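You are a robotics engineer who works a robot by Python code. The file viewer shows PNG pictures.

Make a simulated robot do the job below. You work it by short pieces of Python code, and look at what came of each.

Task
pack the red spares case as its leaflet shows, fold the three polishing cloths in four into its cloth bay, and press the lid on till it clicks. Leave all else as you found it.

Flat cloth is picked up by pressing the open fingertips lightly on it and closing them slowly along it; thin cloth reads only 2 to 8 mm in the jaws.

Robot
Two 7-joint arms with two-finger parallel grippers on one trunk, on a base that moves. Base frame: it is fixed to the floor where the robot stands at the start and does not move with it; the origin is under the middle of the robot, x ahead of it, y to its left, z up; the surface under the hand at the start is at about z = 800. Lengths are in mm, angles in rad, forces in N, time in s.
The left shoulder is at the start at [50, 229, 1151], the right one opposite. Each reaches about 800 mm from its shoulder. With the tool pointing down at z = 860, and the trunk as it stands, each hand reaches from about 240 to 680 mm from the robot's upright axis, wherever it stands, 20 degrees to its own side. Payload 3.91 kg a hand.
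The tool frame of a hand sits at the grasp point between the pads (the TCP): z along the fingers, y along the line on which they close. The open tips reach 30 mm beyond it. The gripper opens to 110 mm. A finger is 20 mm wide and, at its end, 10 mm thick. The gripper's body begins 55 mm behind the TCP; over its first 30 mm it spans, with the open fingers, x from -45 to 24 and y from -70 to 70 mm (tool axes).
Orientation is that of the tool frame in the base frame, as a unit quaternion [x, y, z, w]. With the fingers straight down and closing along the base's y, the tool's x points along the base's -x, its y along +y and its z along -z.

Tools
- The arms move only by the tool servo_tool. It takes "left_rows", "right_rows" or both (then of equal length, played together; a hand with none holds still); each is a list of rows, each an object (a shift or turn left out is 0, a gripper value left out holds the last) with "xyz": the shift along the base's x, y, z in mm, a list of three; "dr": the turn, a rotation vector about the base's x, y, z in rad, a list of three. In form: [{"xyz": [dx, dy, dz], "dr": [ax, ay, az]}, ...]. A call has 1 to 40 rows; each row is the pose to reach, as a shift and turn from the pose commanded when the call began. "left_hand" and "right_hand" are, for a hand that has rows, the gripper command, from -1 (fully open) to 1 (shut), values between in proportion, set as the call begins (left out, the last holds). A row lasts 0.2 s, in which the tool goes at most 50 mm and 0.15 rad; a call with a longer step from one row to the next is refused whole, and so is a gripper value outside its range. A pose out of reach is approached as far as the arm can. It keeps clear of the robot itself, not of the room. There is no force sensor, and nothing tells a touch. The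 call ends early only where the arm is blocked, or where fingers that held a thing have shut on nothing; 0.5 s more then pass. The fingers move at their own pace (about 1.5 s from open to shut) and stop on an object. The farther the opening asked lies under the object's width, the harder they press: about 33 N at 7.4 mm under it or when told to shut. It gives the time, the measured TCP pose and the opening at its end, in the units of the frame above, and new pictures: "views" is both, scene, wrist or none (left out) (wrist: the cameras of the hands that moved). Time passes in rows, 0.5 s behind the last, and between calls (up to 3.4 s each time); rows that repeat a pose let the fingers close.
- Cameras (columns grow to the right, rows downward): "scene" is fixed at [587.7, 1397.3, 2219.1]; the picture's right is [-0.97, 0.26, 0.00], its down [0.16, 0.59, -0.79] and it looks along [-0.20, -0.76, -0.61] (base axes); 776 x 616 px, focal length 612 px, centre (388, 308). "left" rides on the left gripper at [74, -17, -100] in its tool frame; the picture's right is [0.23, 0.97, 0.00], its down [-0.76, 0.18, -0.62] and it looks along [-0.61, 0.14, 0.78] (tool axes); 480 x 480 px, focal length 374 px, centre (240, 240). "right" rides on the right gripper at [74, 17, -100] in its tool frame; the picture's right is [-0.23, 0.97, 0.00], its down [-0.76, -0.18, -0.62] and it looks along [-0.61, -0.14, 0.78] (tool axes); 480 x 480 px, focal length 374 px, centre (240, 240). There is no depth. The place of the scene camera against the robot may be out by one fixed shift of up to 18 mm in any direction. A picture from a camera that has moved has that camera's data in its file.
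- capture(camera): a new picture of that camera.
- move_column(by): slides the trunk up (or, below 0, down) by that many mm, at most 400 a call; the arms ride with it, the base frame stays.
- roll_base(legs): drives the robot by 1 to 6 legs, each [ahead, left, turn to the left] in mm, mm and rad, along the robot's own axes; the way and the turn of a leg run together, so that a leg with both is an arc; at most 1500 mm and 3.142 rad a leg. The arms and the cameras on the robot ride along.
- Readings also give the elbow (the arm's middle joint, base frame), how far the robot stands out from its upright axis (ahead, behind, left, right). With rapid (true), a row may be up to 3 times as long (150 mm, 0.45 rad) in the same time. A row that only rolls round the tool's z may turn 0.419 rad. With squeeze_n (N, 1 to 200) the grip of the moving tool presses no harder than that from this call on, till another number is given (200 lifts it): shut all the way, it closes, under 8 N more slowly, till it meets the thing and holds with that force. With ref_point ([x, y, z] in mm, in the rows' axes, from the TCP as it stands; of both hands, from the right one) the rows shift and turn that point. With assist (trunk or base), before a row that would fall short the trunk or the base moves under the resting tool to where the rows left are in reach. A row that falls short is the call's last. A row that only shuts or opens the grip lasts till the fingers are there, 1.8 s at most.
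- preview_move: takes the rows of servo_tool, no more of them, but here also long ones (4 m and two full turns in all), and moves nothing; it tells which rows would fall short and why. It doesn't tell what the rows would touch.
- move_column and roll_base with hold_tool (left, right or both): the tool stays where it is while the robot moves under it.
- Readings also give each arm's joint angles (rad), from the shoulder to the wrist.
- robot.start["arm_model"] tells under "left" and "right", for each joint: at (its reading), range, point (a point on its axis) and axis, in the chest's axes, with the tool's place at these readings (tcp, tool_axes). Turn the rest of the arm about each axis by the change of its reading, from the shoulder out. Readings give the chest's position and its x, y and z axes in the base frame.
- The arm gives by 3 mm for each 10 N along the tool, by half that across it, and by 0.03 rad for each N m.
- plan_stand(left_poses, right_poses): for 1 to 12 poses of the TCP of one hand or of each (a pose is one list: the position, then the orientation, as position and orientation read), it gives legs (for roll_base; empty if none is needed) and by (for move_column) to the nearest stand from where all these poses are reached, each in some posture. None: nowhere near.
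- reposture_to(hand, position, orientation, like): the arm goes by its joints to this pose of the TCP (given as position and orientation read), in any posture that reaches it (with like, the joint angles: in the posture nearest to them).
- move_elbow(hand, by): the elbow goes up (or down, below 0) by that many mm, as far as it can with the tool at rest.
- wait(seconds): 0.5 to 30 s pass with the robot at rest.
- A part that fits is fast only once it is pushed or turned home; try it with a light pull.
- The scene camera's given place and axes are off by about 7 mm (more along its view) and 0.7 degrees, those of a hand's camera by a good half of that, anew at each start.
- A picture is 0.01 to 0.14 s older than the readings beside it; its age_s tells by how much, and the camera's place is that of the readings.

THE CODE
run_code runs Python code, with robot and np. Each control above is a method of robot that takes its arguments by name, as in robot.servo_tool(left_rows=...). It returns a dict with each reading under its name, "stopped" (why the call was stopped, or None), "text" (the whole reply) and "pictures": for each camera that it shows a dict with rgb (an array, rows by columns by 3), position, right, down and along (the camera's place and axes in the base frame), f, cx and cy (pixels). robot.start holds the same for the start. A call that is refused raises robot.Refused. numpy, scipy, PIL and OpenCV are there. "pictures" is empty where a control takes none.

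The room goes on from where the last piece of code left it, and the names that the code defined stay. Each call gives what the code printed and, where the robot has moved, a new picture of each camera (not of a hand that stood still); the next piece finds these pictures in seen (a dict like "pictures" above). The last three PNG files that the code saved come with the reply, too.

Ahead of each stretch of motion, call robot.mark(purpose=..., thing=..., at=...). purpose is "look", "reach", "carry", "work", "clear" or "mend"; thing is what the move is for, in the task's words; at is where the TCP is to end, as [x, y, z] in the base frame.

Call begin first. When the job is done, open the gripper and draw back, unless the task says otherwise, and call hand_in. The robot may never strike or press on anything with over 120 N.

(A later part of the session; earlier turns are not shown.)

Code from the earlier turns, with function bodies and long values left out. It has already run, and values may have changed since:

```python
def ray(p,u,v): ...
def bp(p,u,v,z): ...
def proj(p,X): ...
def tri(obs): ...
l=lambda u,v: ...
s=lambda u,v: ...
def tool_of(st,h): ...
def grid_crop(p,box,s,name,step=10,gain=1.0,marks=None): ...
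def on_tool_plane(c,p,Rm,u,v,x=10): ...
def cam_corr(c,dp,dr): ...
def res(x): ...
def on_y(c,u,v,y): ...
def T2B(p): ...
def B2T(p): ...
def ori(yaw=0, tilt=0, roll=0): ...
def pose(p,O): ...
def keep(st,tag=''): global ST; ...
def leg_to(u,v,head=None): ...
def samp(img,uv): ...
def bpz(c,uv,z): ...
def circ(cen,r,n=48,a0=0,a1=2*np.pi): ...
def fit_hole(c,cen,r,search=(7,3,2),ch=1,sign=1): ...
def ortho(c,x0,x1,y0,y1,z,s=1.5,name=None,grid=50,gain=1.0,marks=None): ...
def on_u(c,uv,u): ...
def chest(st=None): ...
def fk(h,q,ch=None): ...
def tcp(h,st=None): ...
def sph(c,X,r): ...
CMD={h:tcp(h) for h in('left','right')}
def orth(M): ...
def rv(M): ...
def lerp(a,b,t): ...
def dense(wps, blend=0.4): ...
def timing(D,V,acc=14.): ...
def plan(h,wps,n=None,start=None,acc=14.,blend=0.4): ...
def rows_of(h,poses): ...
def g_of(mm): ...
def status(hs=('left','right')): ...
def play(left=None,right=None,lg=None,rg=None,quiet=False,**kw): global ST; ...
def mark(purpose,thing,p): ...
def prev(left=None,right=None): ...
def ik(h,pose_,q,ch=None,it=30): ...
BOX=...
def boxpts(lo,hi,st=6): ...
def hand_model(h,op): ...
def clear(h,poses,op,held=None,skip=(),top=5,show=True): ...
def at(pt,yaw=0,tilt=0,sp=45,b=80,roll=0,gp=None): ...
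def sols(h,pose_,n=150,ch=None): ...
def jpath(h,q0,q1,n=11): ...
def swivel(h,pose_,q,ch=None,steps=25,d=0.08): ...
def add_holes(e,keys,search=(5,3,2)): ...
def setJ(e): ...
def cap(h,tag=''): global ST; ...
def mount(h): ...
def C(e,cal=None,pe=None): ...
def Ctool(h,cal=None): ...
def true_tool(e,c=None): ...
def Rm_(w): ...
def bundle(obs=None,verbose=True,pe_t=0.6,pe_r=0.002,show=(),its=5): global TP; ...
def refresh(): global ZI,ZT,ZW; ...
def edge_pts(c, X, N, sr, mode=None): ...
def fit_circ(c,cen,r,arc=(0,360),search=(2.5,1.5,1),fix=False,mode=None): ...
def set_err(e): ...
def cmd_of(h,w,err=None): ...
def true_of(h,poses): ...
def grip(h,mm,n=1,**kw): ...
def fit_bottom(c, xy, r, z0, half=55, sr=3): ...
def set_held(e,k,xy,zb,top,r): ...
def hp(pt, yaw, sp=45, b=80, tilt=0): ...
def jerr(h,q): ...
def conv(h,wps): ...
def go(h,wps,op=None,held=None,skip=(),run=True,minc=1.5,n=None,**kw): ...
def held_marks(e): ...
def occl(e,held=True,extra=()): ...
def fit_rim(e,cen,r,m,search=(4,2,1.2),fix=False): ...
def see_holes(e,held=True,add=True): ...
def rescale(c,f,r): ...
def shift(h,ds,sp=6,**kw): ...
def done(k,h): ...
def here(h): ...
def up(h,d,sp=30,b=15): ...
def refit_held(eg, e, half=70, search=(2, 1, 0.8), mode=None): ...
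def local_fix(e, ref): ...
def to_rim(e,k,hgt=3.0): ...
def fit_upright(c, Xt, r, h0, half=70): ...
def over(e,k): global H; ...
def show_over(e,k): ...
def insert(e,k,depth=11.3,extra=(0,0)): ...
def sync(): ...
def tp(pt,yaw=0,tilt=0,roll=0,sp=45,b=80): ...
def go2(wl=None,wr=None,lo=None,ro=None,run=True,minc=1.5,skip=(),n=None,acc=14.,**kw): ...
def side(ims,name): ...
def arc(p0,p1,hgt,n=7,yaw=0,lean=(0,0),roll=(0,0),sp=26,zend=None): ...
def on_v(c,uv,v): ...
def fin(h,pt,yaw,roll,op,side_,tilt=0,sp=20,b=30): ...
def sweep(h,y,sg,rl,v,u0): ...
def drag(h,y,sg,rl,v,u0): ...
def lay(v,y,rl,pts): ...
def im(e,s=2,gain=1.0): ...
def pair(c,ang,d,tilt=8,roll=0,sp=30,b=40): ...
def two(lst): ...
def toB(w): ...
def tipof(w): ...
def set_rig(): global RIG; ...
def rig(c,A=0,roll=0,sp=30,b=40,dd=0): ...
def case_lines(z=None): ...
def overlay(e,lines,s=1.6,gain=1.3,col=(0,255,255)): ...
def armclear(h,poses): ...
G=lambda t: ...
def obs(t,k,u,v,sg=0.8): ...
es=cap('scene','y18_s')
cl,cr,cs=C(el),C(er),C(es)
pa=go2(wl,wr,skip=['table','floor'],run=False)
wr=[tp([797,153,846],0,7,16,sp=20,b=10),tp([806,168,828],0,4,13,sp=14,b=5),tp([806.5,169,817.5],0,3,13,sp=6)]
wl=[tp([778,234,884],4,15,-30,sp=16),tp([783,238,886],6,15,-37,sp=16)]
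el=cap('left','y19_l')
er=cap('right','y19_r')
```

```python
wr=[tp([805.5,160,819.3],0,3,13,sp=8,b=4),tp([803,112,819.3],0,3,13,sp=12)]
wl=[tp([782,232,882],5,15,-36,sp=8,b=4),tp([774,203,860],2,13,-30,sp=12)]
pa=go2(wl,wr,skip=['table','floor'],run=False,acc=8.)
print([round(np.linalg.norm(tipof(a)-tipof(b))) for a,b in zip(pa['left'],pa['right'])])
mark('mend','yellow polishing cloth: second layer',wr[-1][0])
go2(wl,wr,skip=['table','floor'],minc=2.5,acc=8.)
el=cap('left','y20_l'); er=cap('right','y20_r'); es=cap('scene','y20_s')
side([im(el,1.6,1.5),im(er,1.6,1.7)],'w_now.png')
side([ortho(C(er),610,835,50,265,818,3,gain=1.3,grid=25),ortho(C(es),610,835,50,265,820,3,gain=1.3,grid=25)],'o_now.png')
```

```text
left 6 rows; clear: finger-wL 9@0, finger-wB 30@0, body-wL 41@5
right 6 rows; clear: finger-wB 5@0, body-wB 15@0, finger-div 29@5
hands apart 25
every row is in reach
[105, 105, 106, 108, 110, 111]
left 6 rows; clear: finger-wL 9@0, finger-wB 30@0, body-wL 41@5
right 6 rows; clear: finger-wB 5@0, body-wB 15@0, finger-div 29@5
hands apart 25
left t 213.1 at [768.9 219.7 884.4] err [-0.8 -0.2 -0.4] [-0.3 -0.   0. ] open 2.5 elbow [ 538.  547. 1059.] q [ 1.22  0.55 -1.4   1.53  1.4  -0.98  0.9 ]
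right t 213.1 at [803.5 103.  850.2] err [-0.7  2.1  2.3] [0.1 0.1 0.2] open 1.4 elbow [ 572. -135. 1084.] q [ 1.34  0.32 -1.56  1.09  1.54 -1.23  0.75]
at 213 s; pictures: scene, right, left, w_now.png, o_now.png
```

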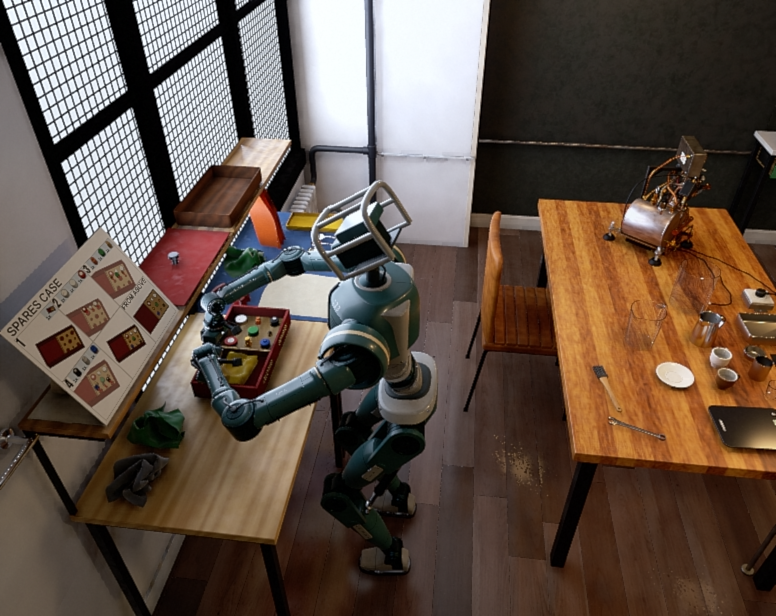

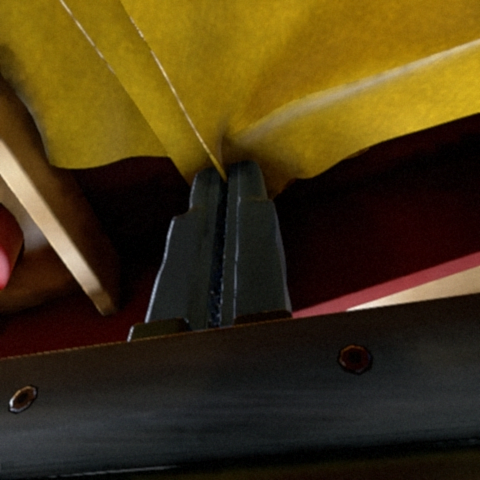

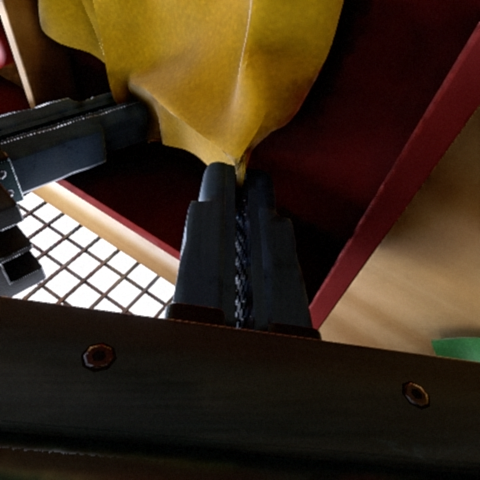

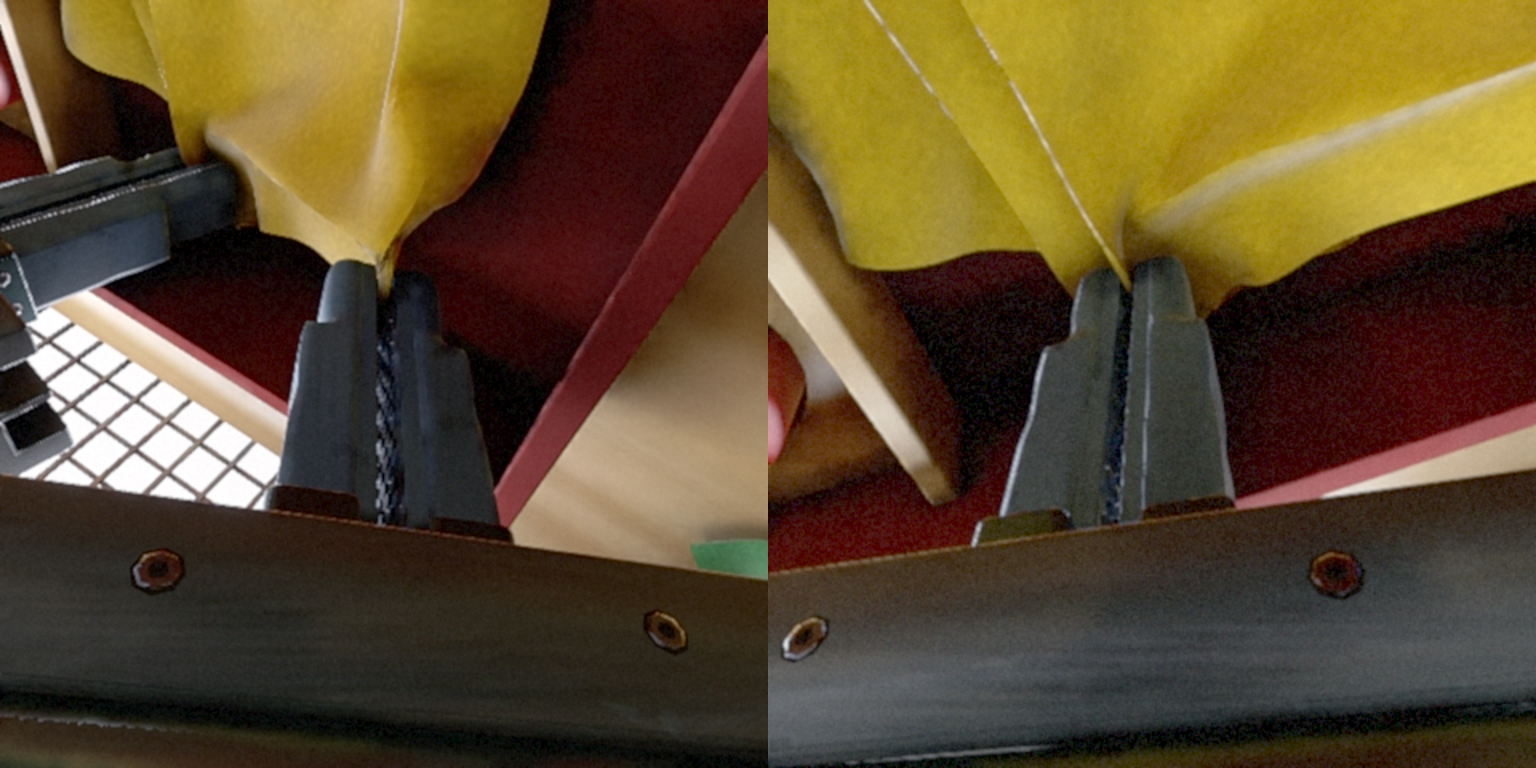

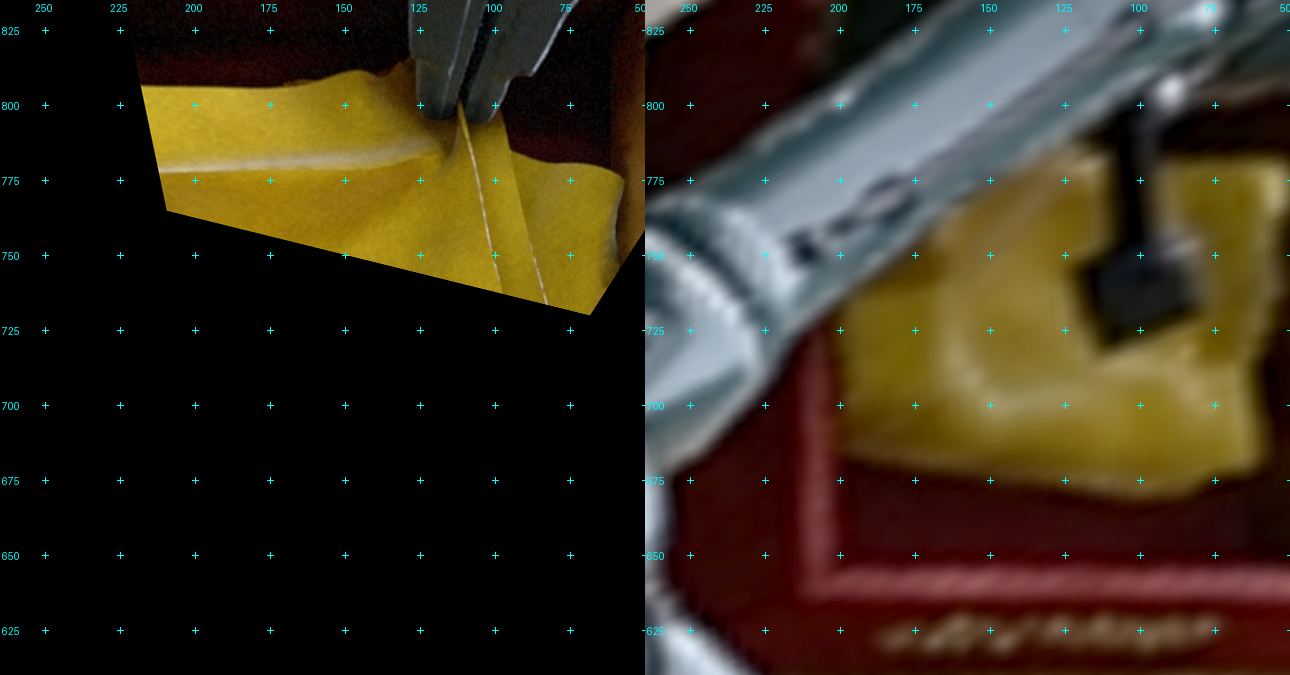

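```python
wr=[tp([803.5,114,824],0,3,11,sp=6,b=2),tp([805.5,125,824],0,2,3,sp=8,b=2),tp([805.5,125,817.6],0,2,2,sp=5)]
wl=[tp([776,216,868],2,13,-36,sp=10)]
mark('mend','yellow polishing cloth: free corners',wr[-1][0])
pa=go2(wl,wr,ro=27,skip=['table','floor'],run=False,acc=6.,n=7)
print([round(np.linalg.norm(tipof(a)-tipof(b))) for a,b in zip(pa['left'],pa['right'])])
go2(wl,wr,ro=27,skip=['table','floor'],minc=2.5,acc=6.,n=7)
el=cap('left','y21_l'); er=cap('right','y21_r')
side([im(el,1.6,1.5),im(er,1.6,1.7)],'w_now.png')
```

```text
left 7 rows; clear: finger-wL 12@5, finger-wB 34@6, body-wL 42@0
right 7 rows; clear: finger-wB 6@6, finger-div 19@0, body-wB 21@0
hands apart 28
every row is in reach
[111, 111, 111, 111, 111, 112, 115]
left 7 rows; clear: finger-wL 12@5, finger-wB 34@6, body-wL 42@0
right 7 rows; clear: finger-wB 6@6, finger-div 19@0, body-wB 21@0
hands apart 28
left t 214.9 at [770.9 235.6 891.5] err [-1.   0.2  0.2] [ 0.1 -0.1  0.3] open 2.5 elbow [ 525.  565. 1053.] q [ 1.17  0.62 -1.34  1.53  1.5  -0.93  0.76]
right t 214.9 at [806.8 120.4 849.5] err [-0.4  1.2  2.5] [-0.  -0.2  0.1] open 26.6 elbow [ 583.  -86. 1094.] q [ 1.39  0.16 -1.63  0.95  1.47 -1.35  0.82]
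at 215 s; pictures: scene, right, left, w_now.png
```

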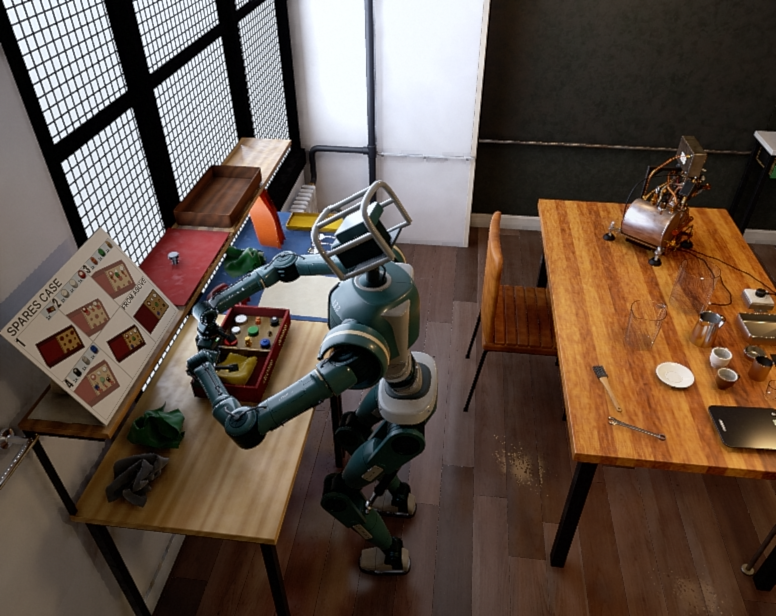

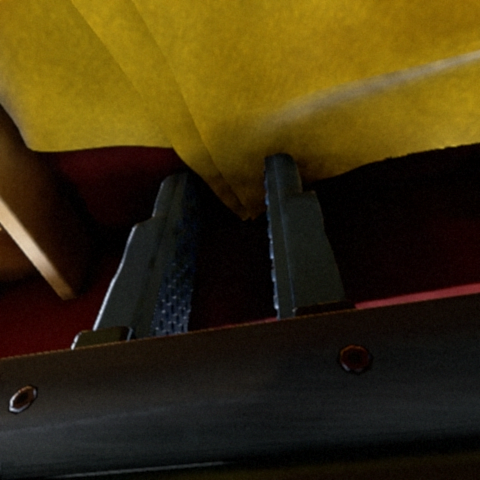

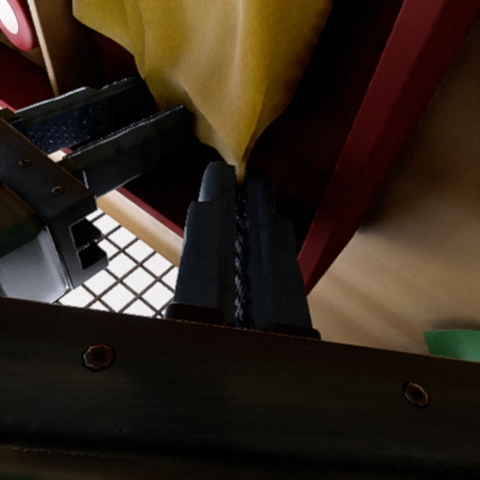

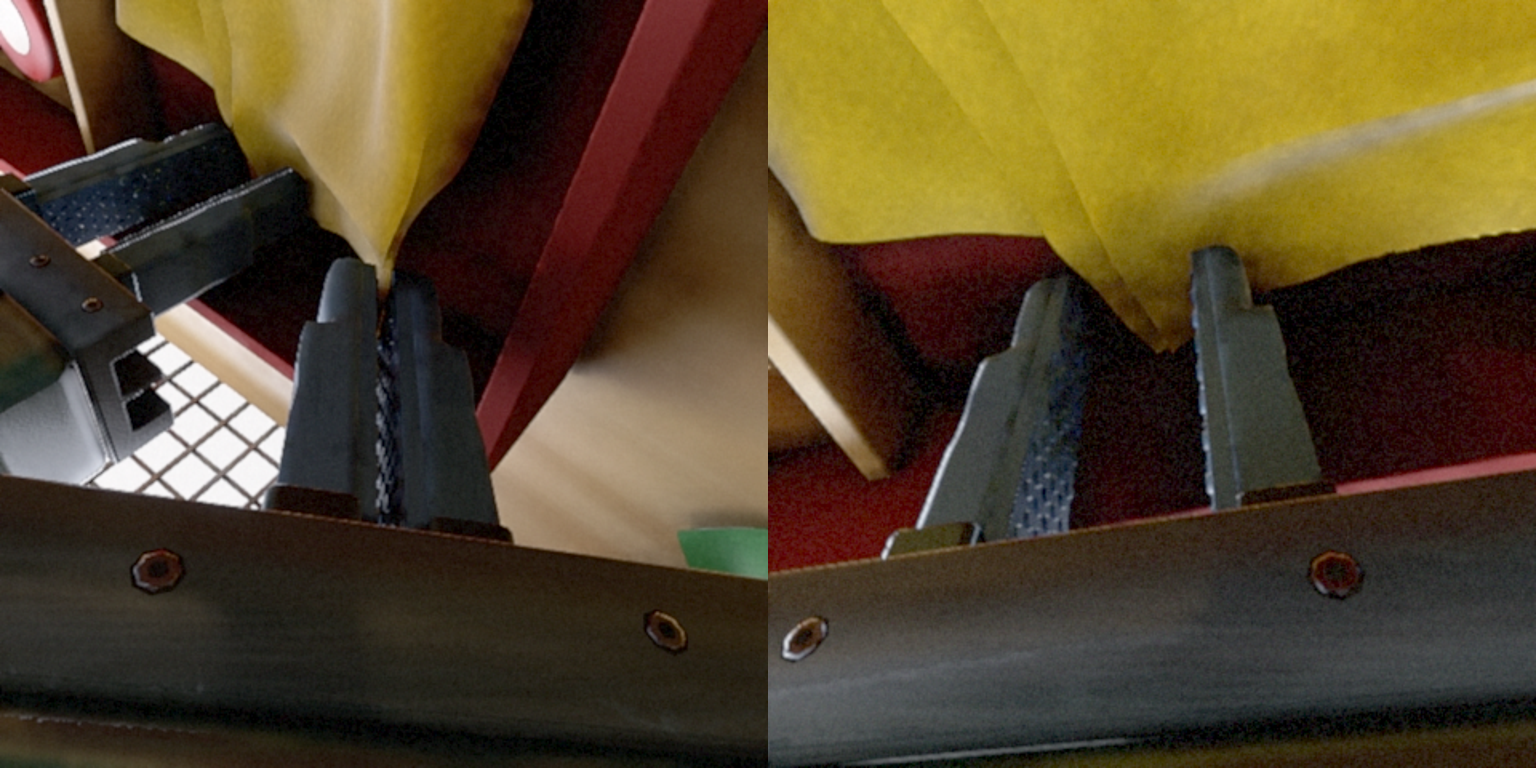

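```python
cr=C(er); p,Q=true_tool(er); o=er['open']/2
fp=lambda s:np.array([p+Q@[x,s*y,27.7] for x,y in[(-10,o),(10,o),(10,o+9.5),(-10,o+9.5),(-10,o)]])
print(fp(1).round(1),fp(-1).round(1))
side([ortho(cr,765,830,80,165,819,10,gain=1.7,grid=10,marks=[fp(1),fp(-1)]),ortho(C(el),765,830,80,165,819,10,gain=1.7,grid=10,marks=[fp(1),fp(-1)])],'o_now.png')
```

```text
[[815.7 138.5 820.5]
 [795.7 138.5 819.9]
 [795.7 148.  820.2]
 [815.6 148.  820.9]
 [815.7 138.5 820.5]] [[815.7 111.9 819.6]
 [795.7 111.9 819. ]
 [795.7 102.4 818.7]
 [815.7 102.4 819.3]
 [815.7 111.9 819.6]]
at 215 s; pictures: o_now.png
```

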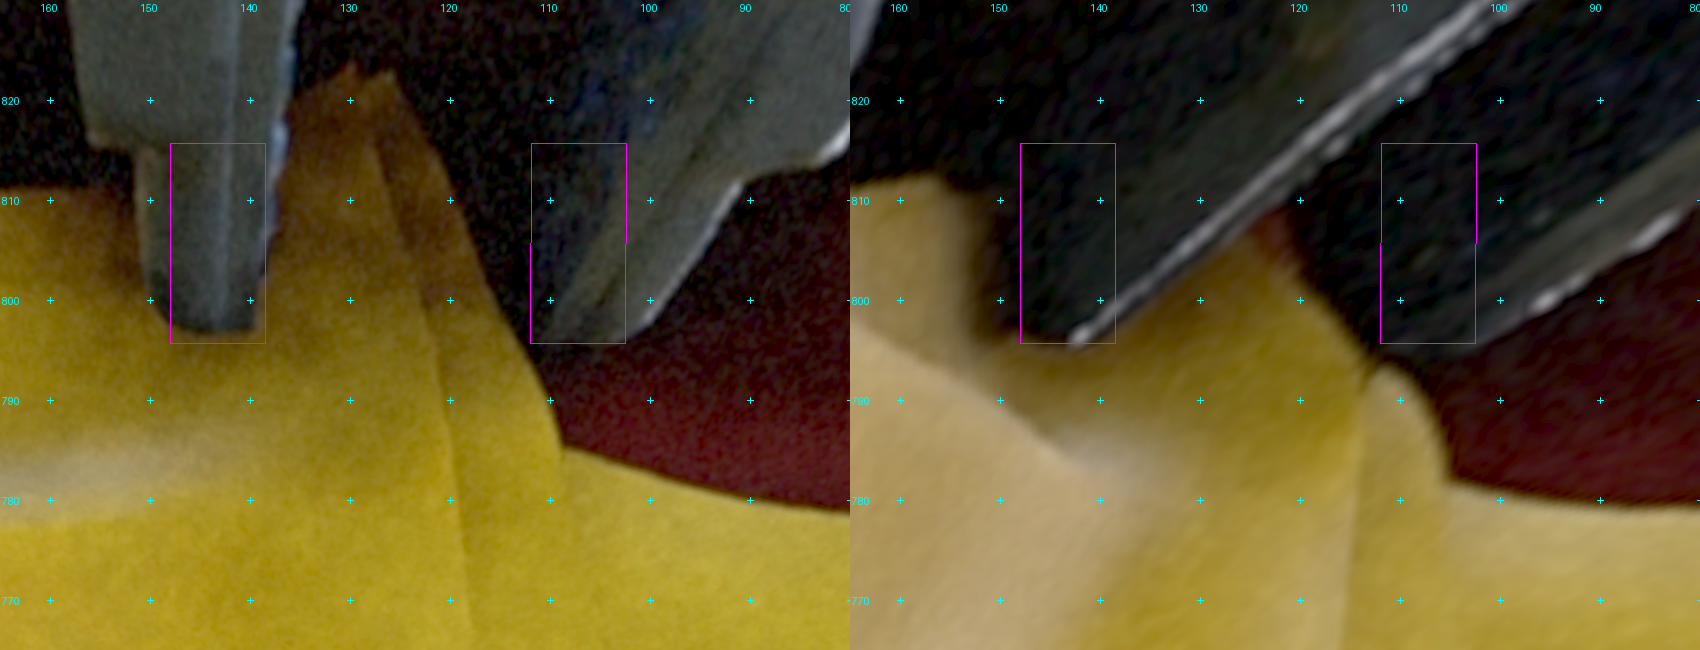

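```python
wr=[tp([805.5,125,826],0,2,2,sp=7,b=2),tp([805.5,133.3,826],0,2,3,sp=7,b=2),tp([805.5,133.3,817.3],0,2,3,sp=5)]
wl=[tp([777,213,853],2,13,-34,sp=10)]
go2(wl,wr,skip=['table','floor'],minc=2.5,acc=6.,n=6)
er=cap('right','y22_r'); el=cap('left','y22_l')
cr=C(er); p,Q=true_tool(er); o=er['open']/2
side([ortho(cr,765,830,90,175,819,10,gain=1.7,grid=10,marks=[fp(1),fp(-1)]),ortho(C(el),765,830,90,175,819,10,gain=1.7,grid=10,marks=[fp(1),fp(-1)])],'o_now.png')
```

```text
left 6 rows; clear: finger-wL 4@5, finger-wB 33@5, body-wL 38@5
right 6 rows; clear: finger-wB 6@3, body-wB 27@5, finger-div 36@0
hands apart 23
left t 216.5 at [772.1 231.2 877. ] err [-0.8 -0.4  0.2] [ 0.1 -0.  -0.2] open 2.5 elbow [ 529.  557. 1049.] q [ 1.17  0.59 -1.36  1.5   1.47 -0.93  0.78]
right t 216.5 at [807.  128.7 849.6] err [-0.3  1.7  3. ] [0.1 0.  0.1] open 26.6 elbow [ 583.  -80. 1092.] q [ 1.38  0.14 -1.62  0.93  1.47 -1.34  0.81]
at 217 s; pictures: scene, right, left, o_now.png
```

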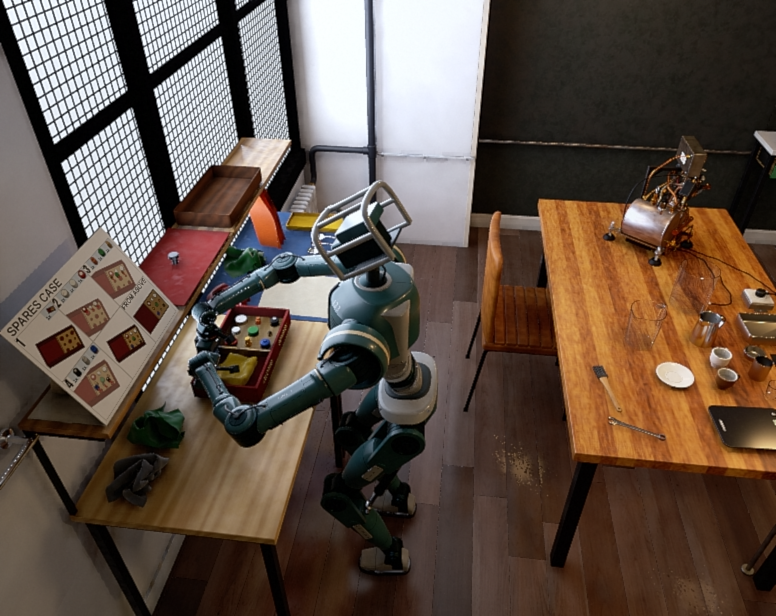

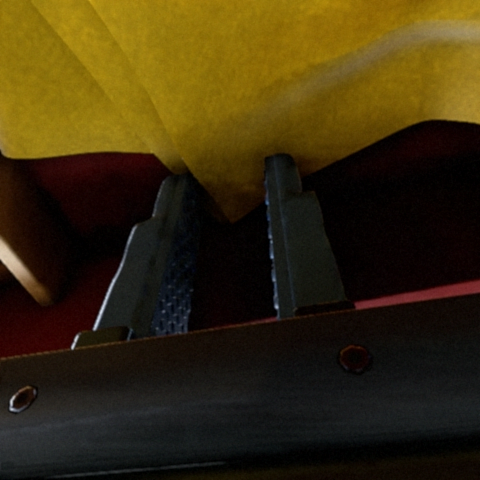

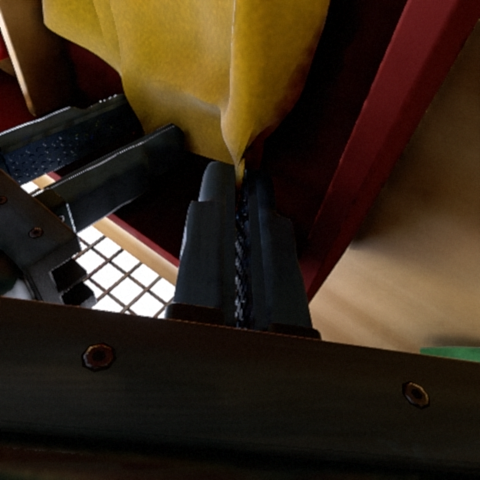

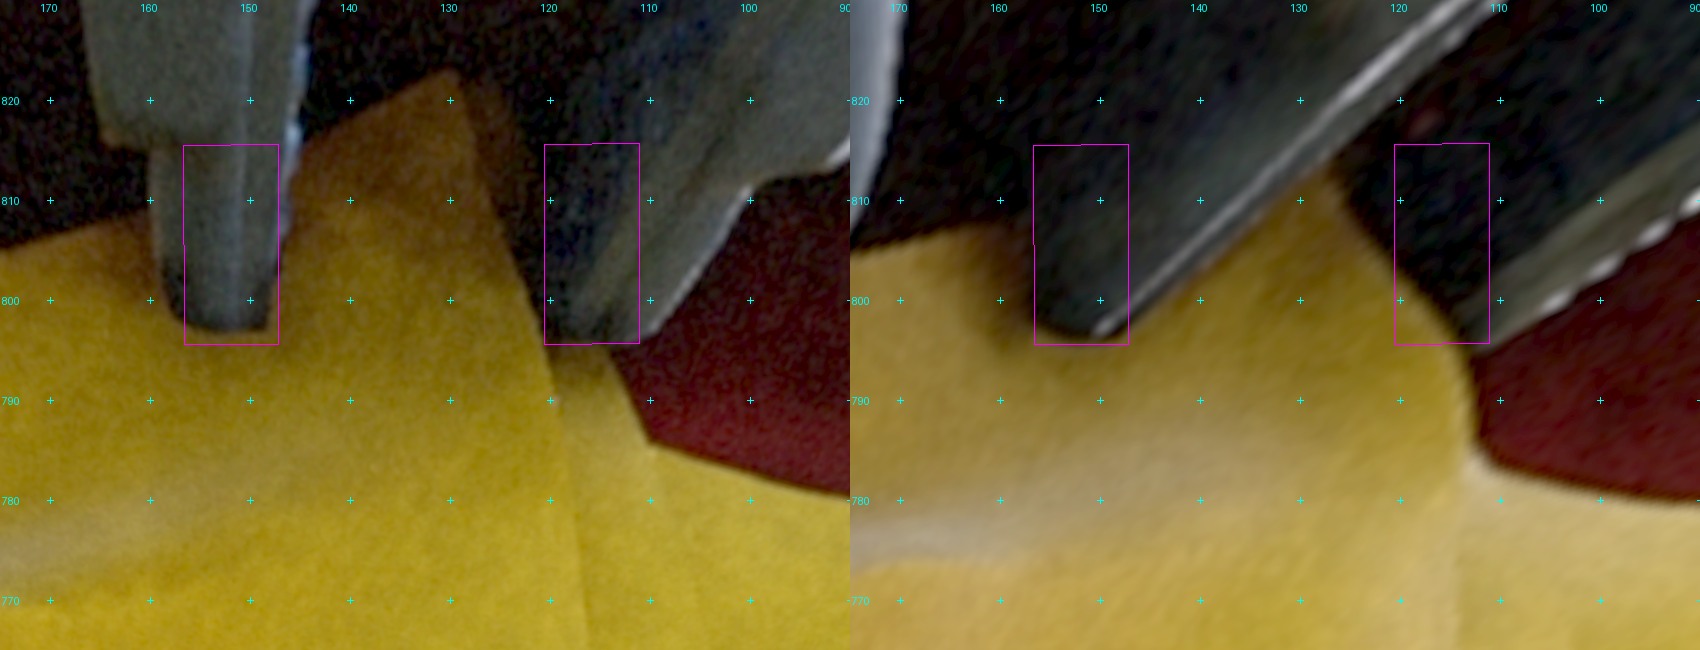

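```python
play(right=[CMD['right']],rg=0,squeeze_n=25)
er=cap('right','y23_r'); el=cap('left','y23_l'); a=[im(el,1.6,1.5),im(er,1.6,1.7)]
wr=[tp([803,131,830],0,5,7,sp=12,b=6),tp([768,118,868],0,15,18,sp=20)]
wl=[tp([776,211,860],2,13,-30,sp=12,b=4),tp([752,207,882],0,15,-20,sp=16)]
mark('mend','yellow polishing cloth: top half',wr[-1][0])
go2(wl,wr,skip=['table','floor'],minc=2.5,acc=8.)
el=cap('left','y24_l'); er=cap('right','y24_r'); es=cap('scene','y24_s')
side(a,'w0.png'); side([im(el,1.6,1.5),im(er,1.6,1.5)],'w_now.png')
```

```text
right t 218.1 at [807.4 128.9 849.9] err [0.2 1.8 3.3] [ 0.2  0.1 -0.1] open 1.8 elbow [ 583.  -80. 1091.] q [ 1.38  0.14 -1.61  0.93  1.47 -1.34  0.81]
left 8 rows; clear: finger-wL 7@0, finger-wB 34@0, body-wL 40@0
right 8 rows; clear: finger-wB 6@0, body-wB 30@0, wrist-shelf 41@4
hands apart 13
left t 220.1 at [746.8 219.6 908.6] err [-0.1  0.2 -0. ] [ 0.1 -0.1 -0.1] open 2.5 elbow [ 548.  544. 1086.] q [ 1.32  0.54 -1.47  1.66  1.28 -1.14  1.09]
right t 220.1 at [764.1 106.3 895.2] err [ 0.   1.3 -0.1] [ 0.   0.1 -0.2] open 1.8 elbow [ 550. -199. 1102.] q [ 1.39  0.54 -1.58  1.58  1.35 -1.08  1.04]
at 220 s; pictures: scene, right, left, w0.png, w_now.png
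```

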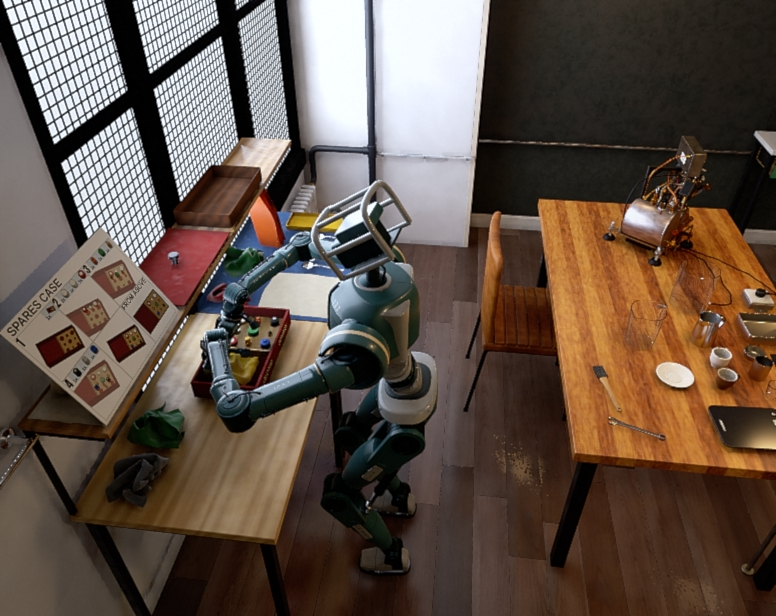

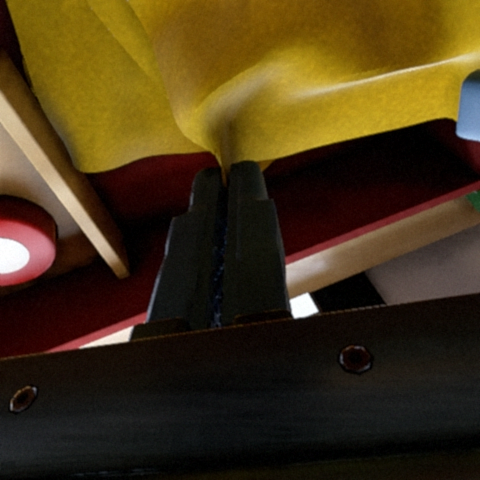

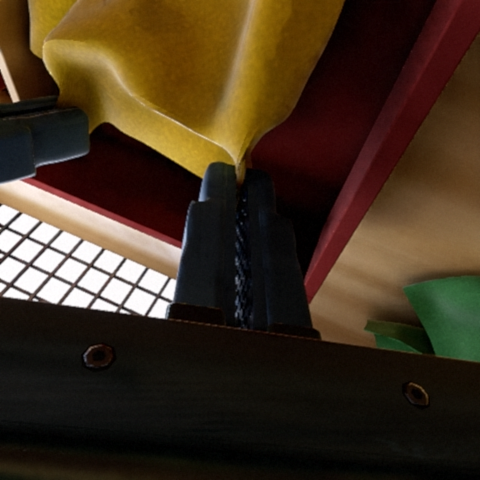

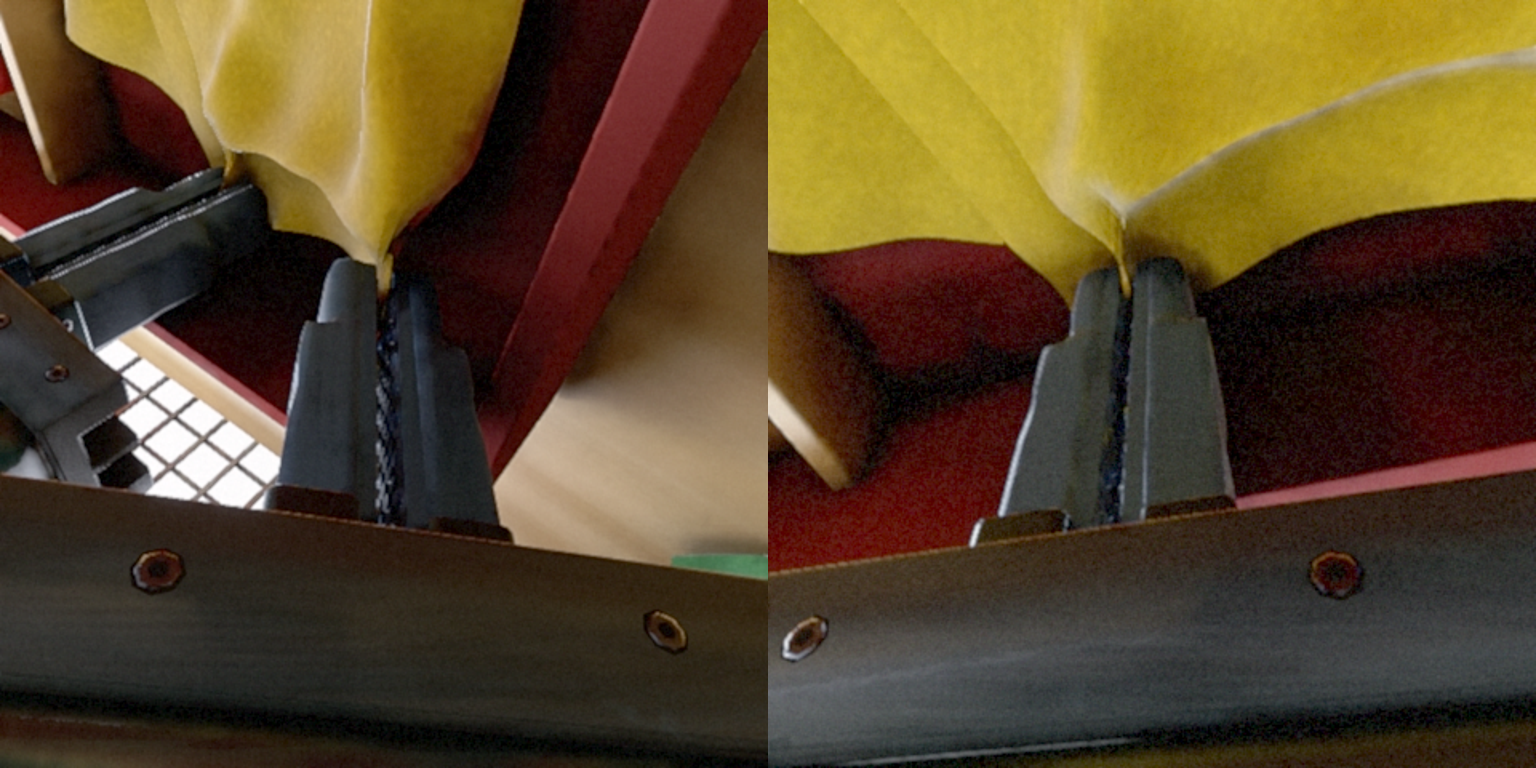

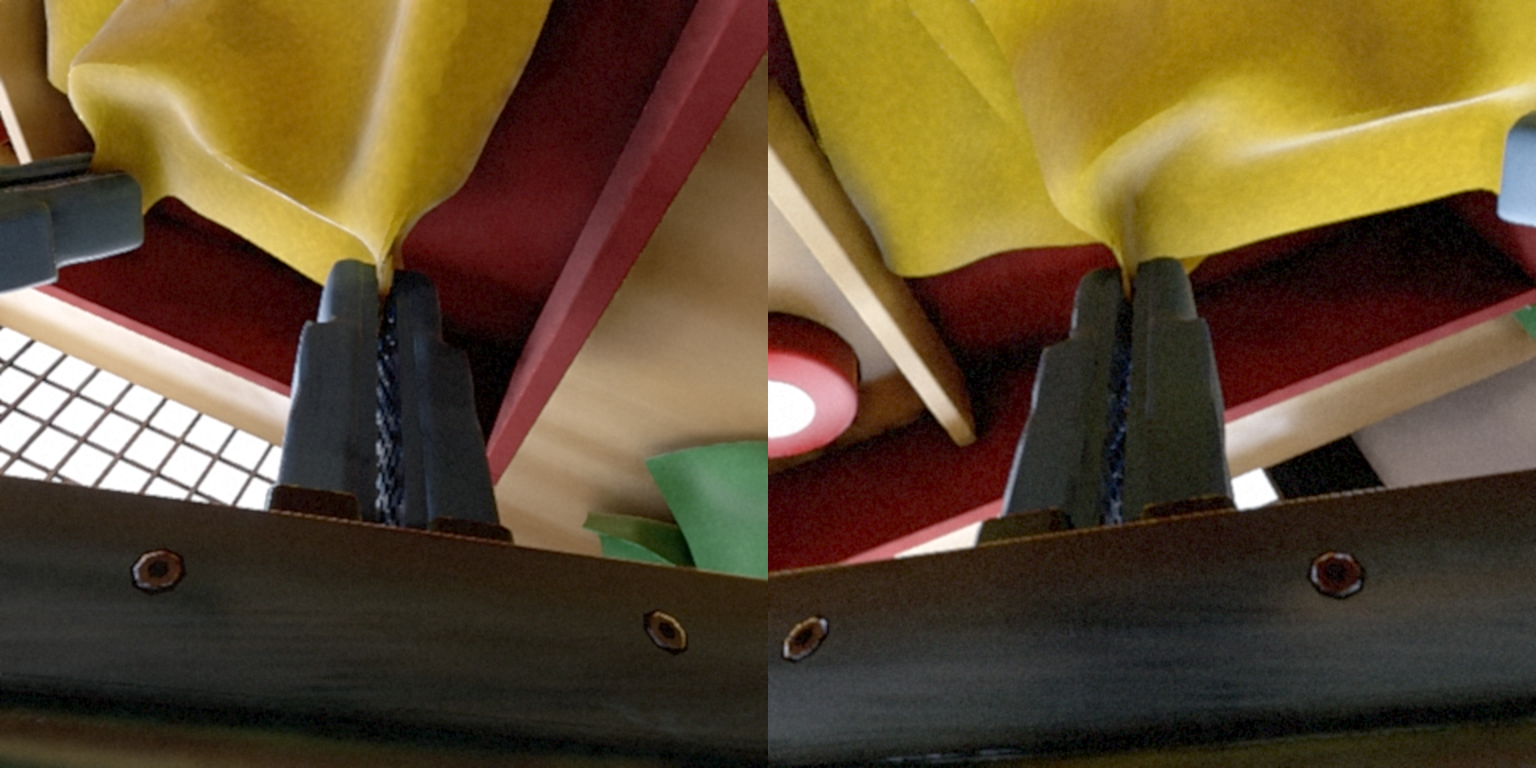

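```python
cr=C(er)
print('L2 corner',[bpz(cr,(269,167),z).round(0) for z in(817,825)],'edge',[bpz(cr,uv,821).round(0) for uv in[(90,10),(125,45),(152,78)]])
wr=[tp([790,138,845],0,8,14,sp=20,b=10),tp([803,146,826],0,4,10,sp=12)]
wl=[tp([768,215,872],1,14,-28,sp=16),tp([777,222,864],2,13,-32,sp=12)]
mark('mend','yellow polishing cloth: top half',wr[-1][0])
pa=go2(wl,wr,skip=['table','floor'],run=False,acc=8.)
print([round(np.linalg.norm(tipof(a)-tipof(b))) for a,b in zip(pa['left'],pa['right'])])
```

```text
L2 corner [array([812., 151., 817.]), array([804., 148., 825.])] edge [array([714.,  93., 821.]), array([727., 100., 821.]), array([742., 105., 821.])]
left 6 rows; clear: finger-wL 8@5, finger-wB 34@5, wrist-shelf 53@1
right 6 rows; clear: finger-wB 8@5, body-wB 27@5, wrist-shelf 42@2
hands apart 14
every row is in reach
[97, 94, 92, 93, 95, 96]
at 220 s; pictures: scene
```

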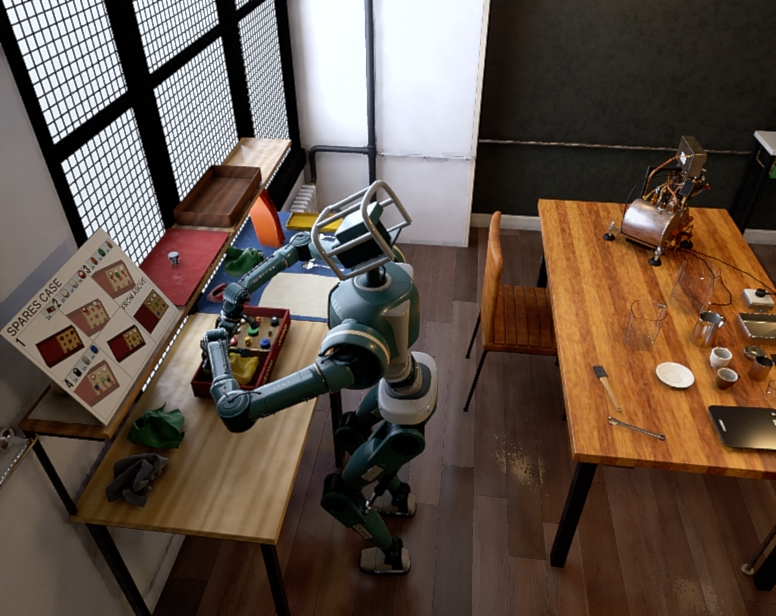

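```python
old=[np.array([[790,111,820],[800,114,818],[815,121,819],[821,127,822],[812,150,819],[803,172,826]],float)]
side([overlay(el,old,2,1.7),overlay(er,old,2,1.7)],'w_now.png')
e1=G('y23_r'); ortho(C(e1),765,830,90,175,819,10,'o_now.png',gain=1.7,grid=10)
grid_crop(es,(190,320,290,410),9,'s_now.png',20,gain=1.3)
```

```text
at 220 s; pictures: w_now.png, o_now.png, s_now.png
```

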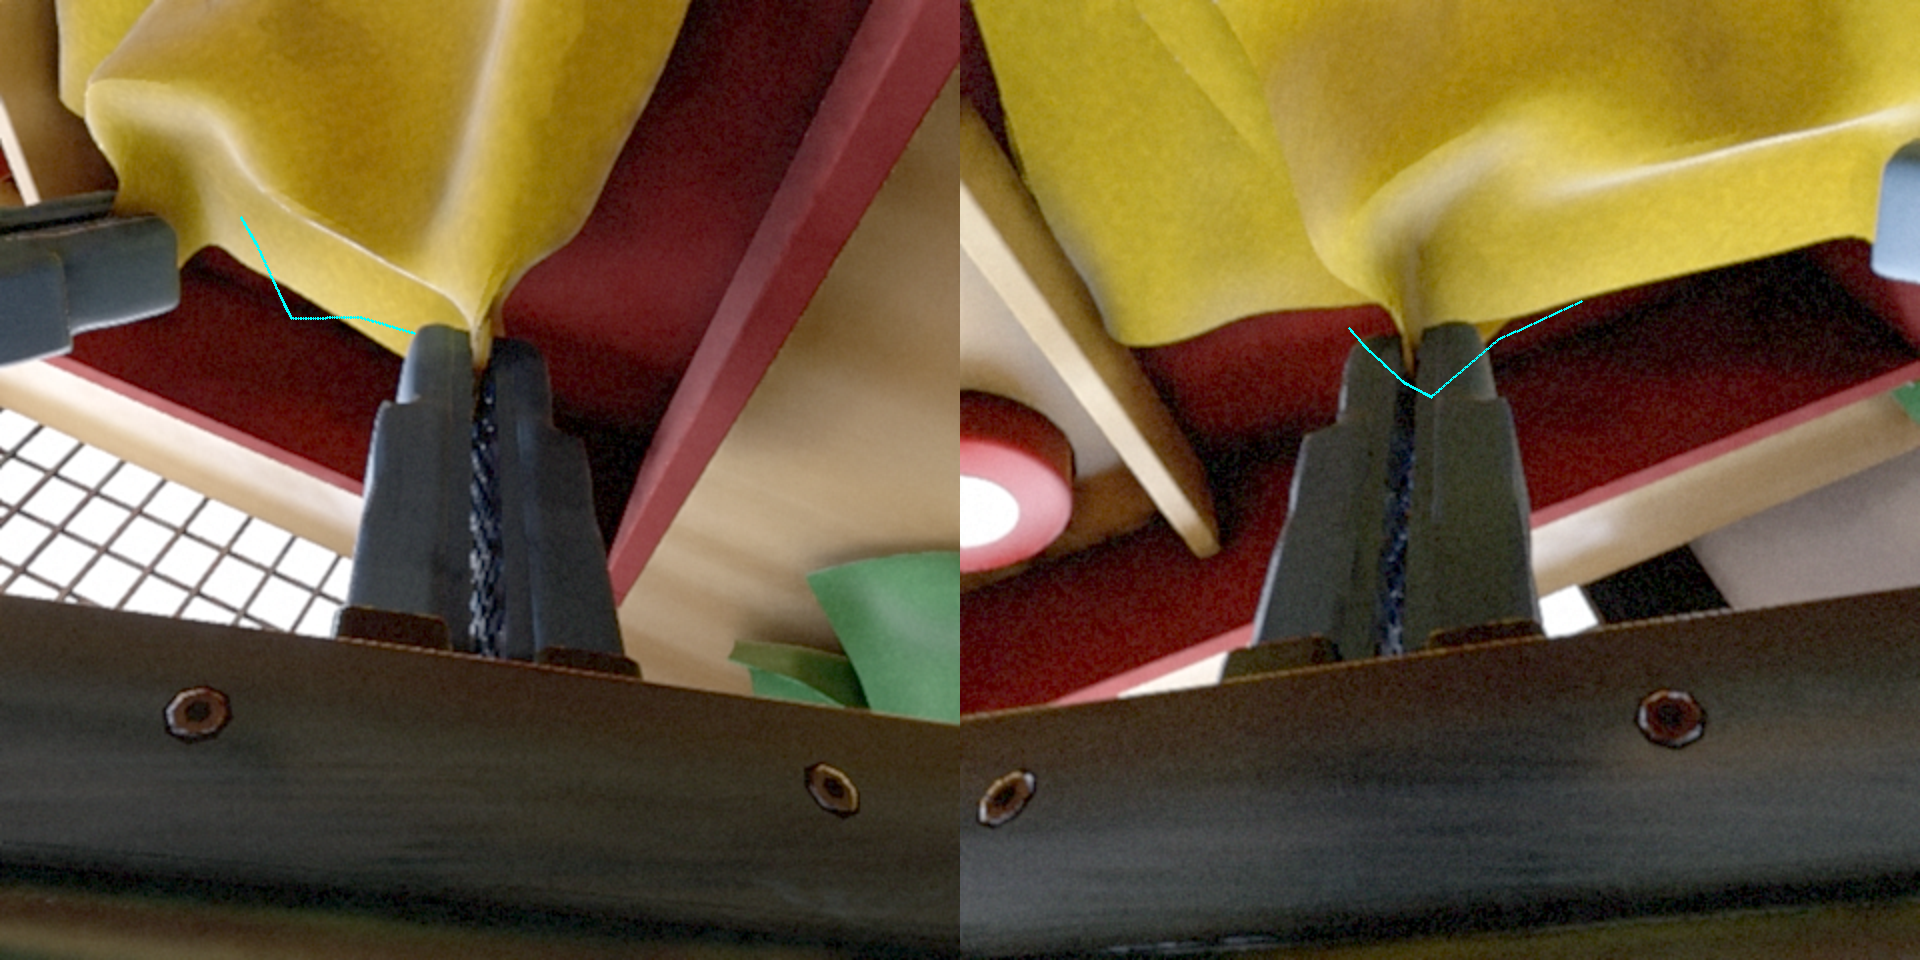

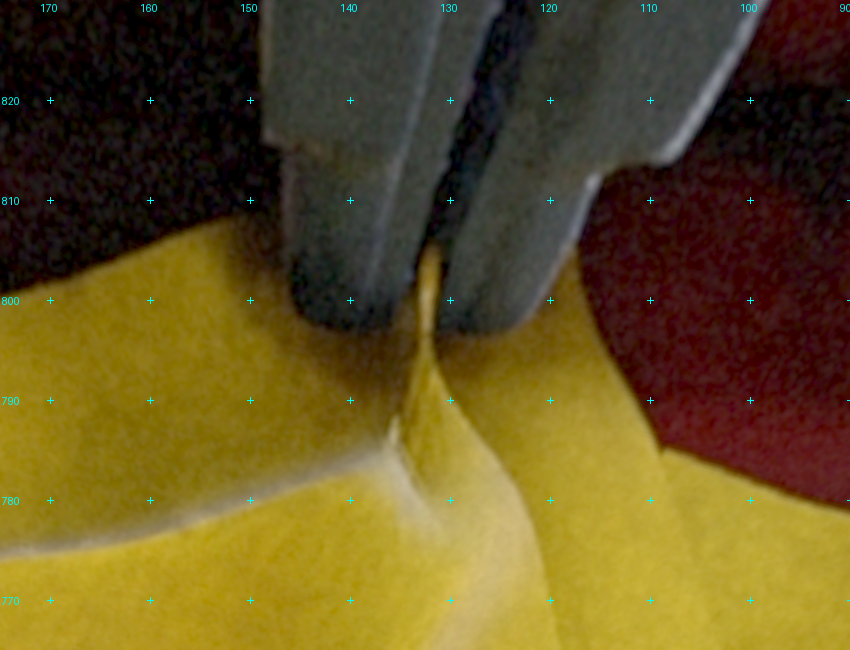

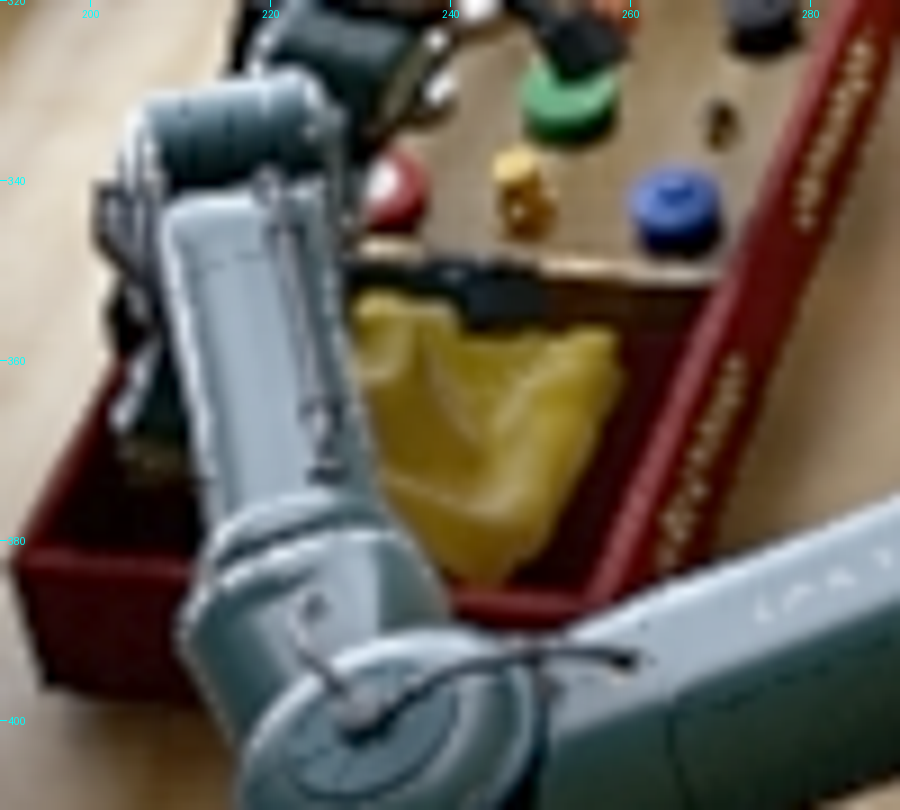

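```python
wr=[tp([786,140,846],0,8,16,sp=20,b=10),tp([797,150,827],0,4,13,sp=12)]
wl=[tp([766,216,874],1,14,-29,sp=16),tp([773,223,865],2,13,-33,sp=12)]
mark('mend','yellow polishing cloth: top half',wr[-1][0])
go2(wl,wr,skip=['table','floor'],acc=8.,minc=2.5)
play(right=[CMD['right']],rg=26,quiet=True)
wr=[tp([796,132,833],0,4,13,sp=14,b=8),tp([788,106,852],25,8,8,sp=40),tp([778,108,858],90,8,-8,sp=40)]
go2(None,wr,skip=['table','floor'],run=False)
go2(None,wr,skip=['table','floor'],minc=2.5)
el=cap('left','y25_l'); er=cap('right','y25_r'); es=cap('scene','y25_s')
side([im(el,1.6,1.5),im(er,1.6,1.5)],'w_now.png')
side([ortho(C(el),700,835,50,220,822,4,gain=1.4,grid=25),ortho(C(er),700,835,50,220,822,4,gain=1.3,grid=25)],'o_now.png')
```

```text
left 6 rows; clear: finger-wL 8@5, finger-wB 37@5, wrist-shelf 53@1
right 6 rows; clear: finger-wB 14@5, body-wB 24@5, wrist-shelf 43@2
hands apart 17
left t 221.9 at [768.2 242.  888.9] err [-0.6  0.9 -0.2] [-0.2 -0.1  0.4] open 2.5 elbow [ 525.  567. 1058.] q [ 1.19  0.63 -1.37  1.55  1.47 -0.95  0.81]
right t 221.9 at [797.3 140.3 855.4] err [-0.7  1.3 -0.1] [-0.3 -0.1  0.2] open 1.8 elbow [ 576. -114. 1086.] q [ 1.36  0.25 -1.57  1.1   1.5  -1.22  0.84]
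right 16 rows; clear: finger-wB 13@7, finger-div 23@5, wrist-shelf 27@9
hands apart 33
every row is in reach
right 16 rows; clear: finger-wB 13@7, finger-div 23@5, wrist-shelf 27@9
hands apart 33
right t 226.4 at [776.8 101.3 886.9] err [-0.2  1.5 -0.1] [-0.1 -0.1  0.1] open 25.9 elbow [ 569. -161. 1116.] q [ 1.46  0.4  -1.65  1.38  1.44 -1.24 -0.56]
at 226 s; pictures: scene, right, left, w_now.png, o_now.png
```

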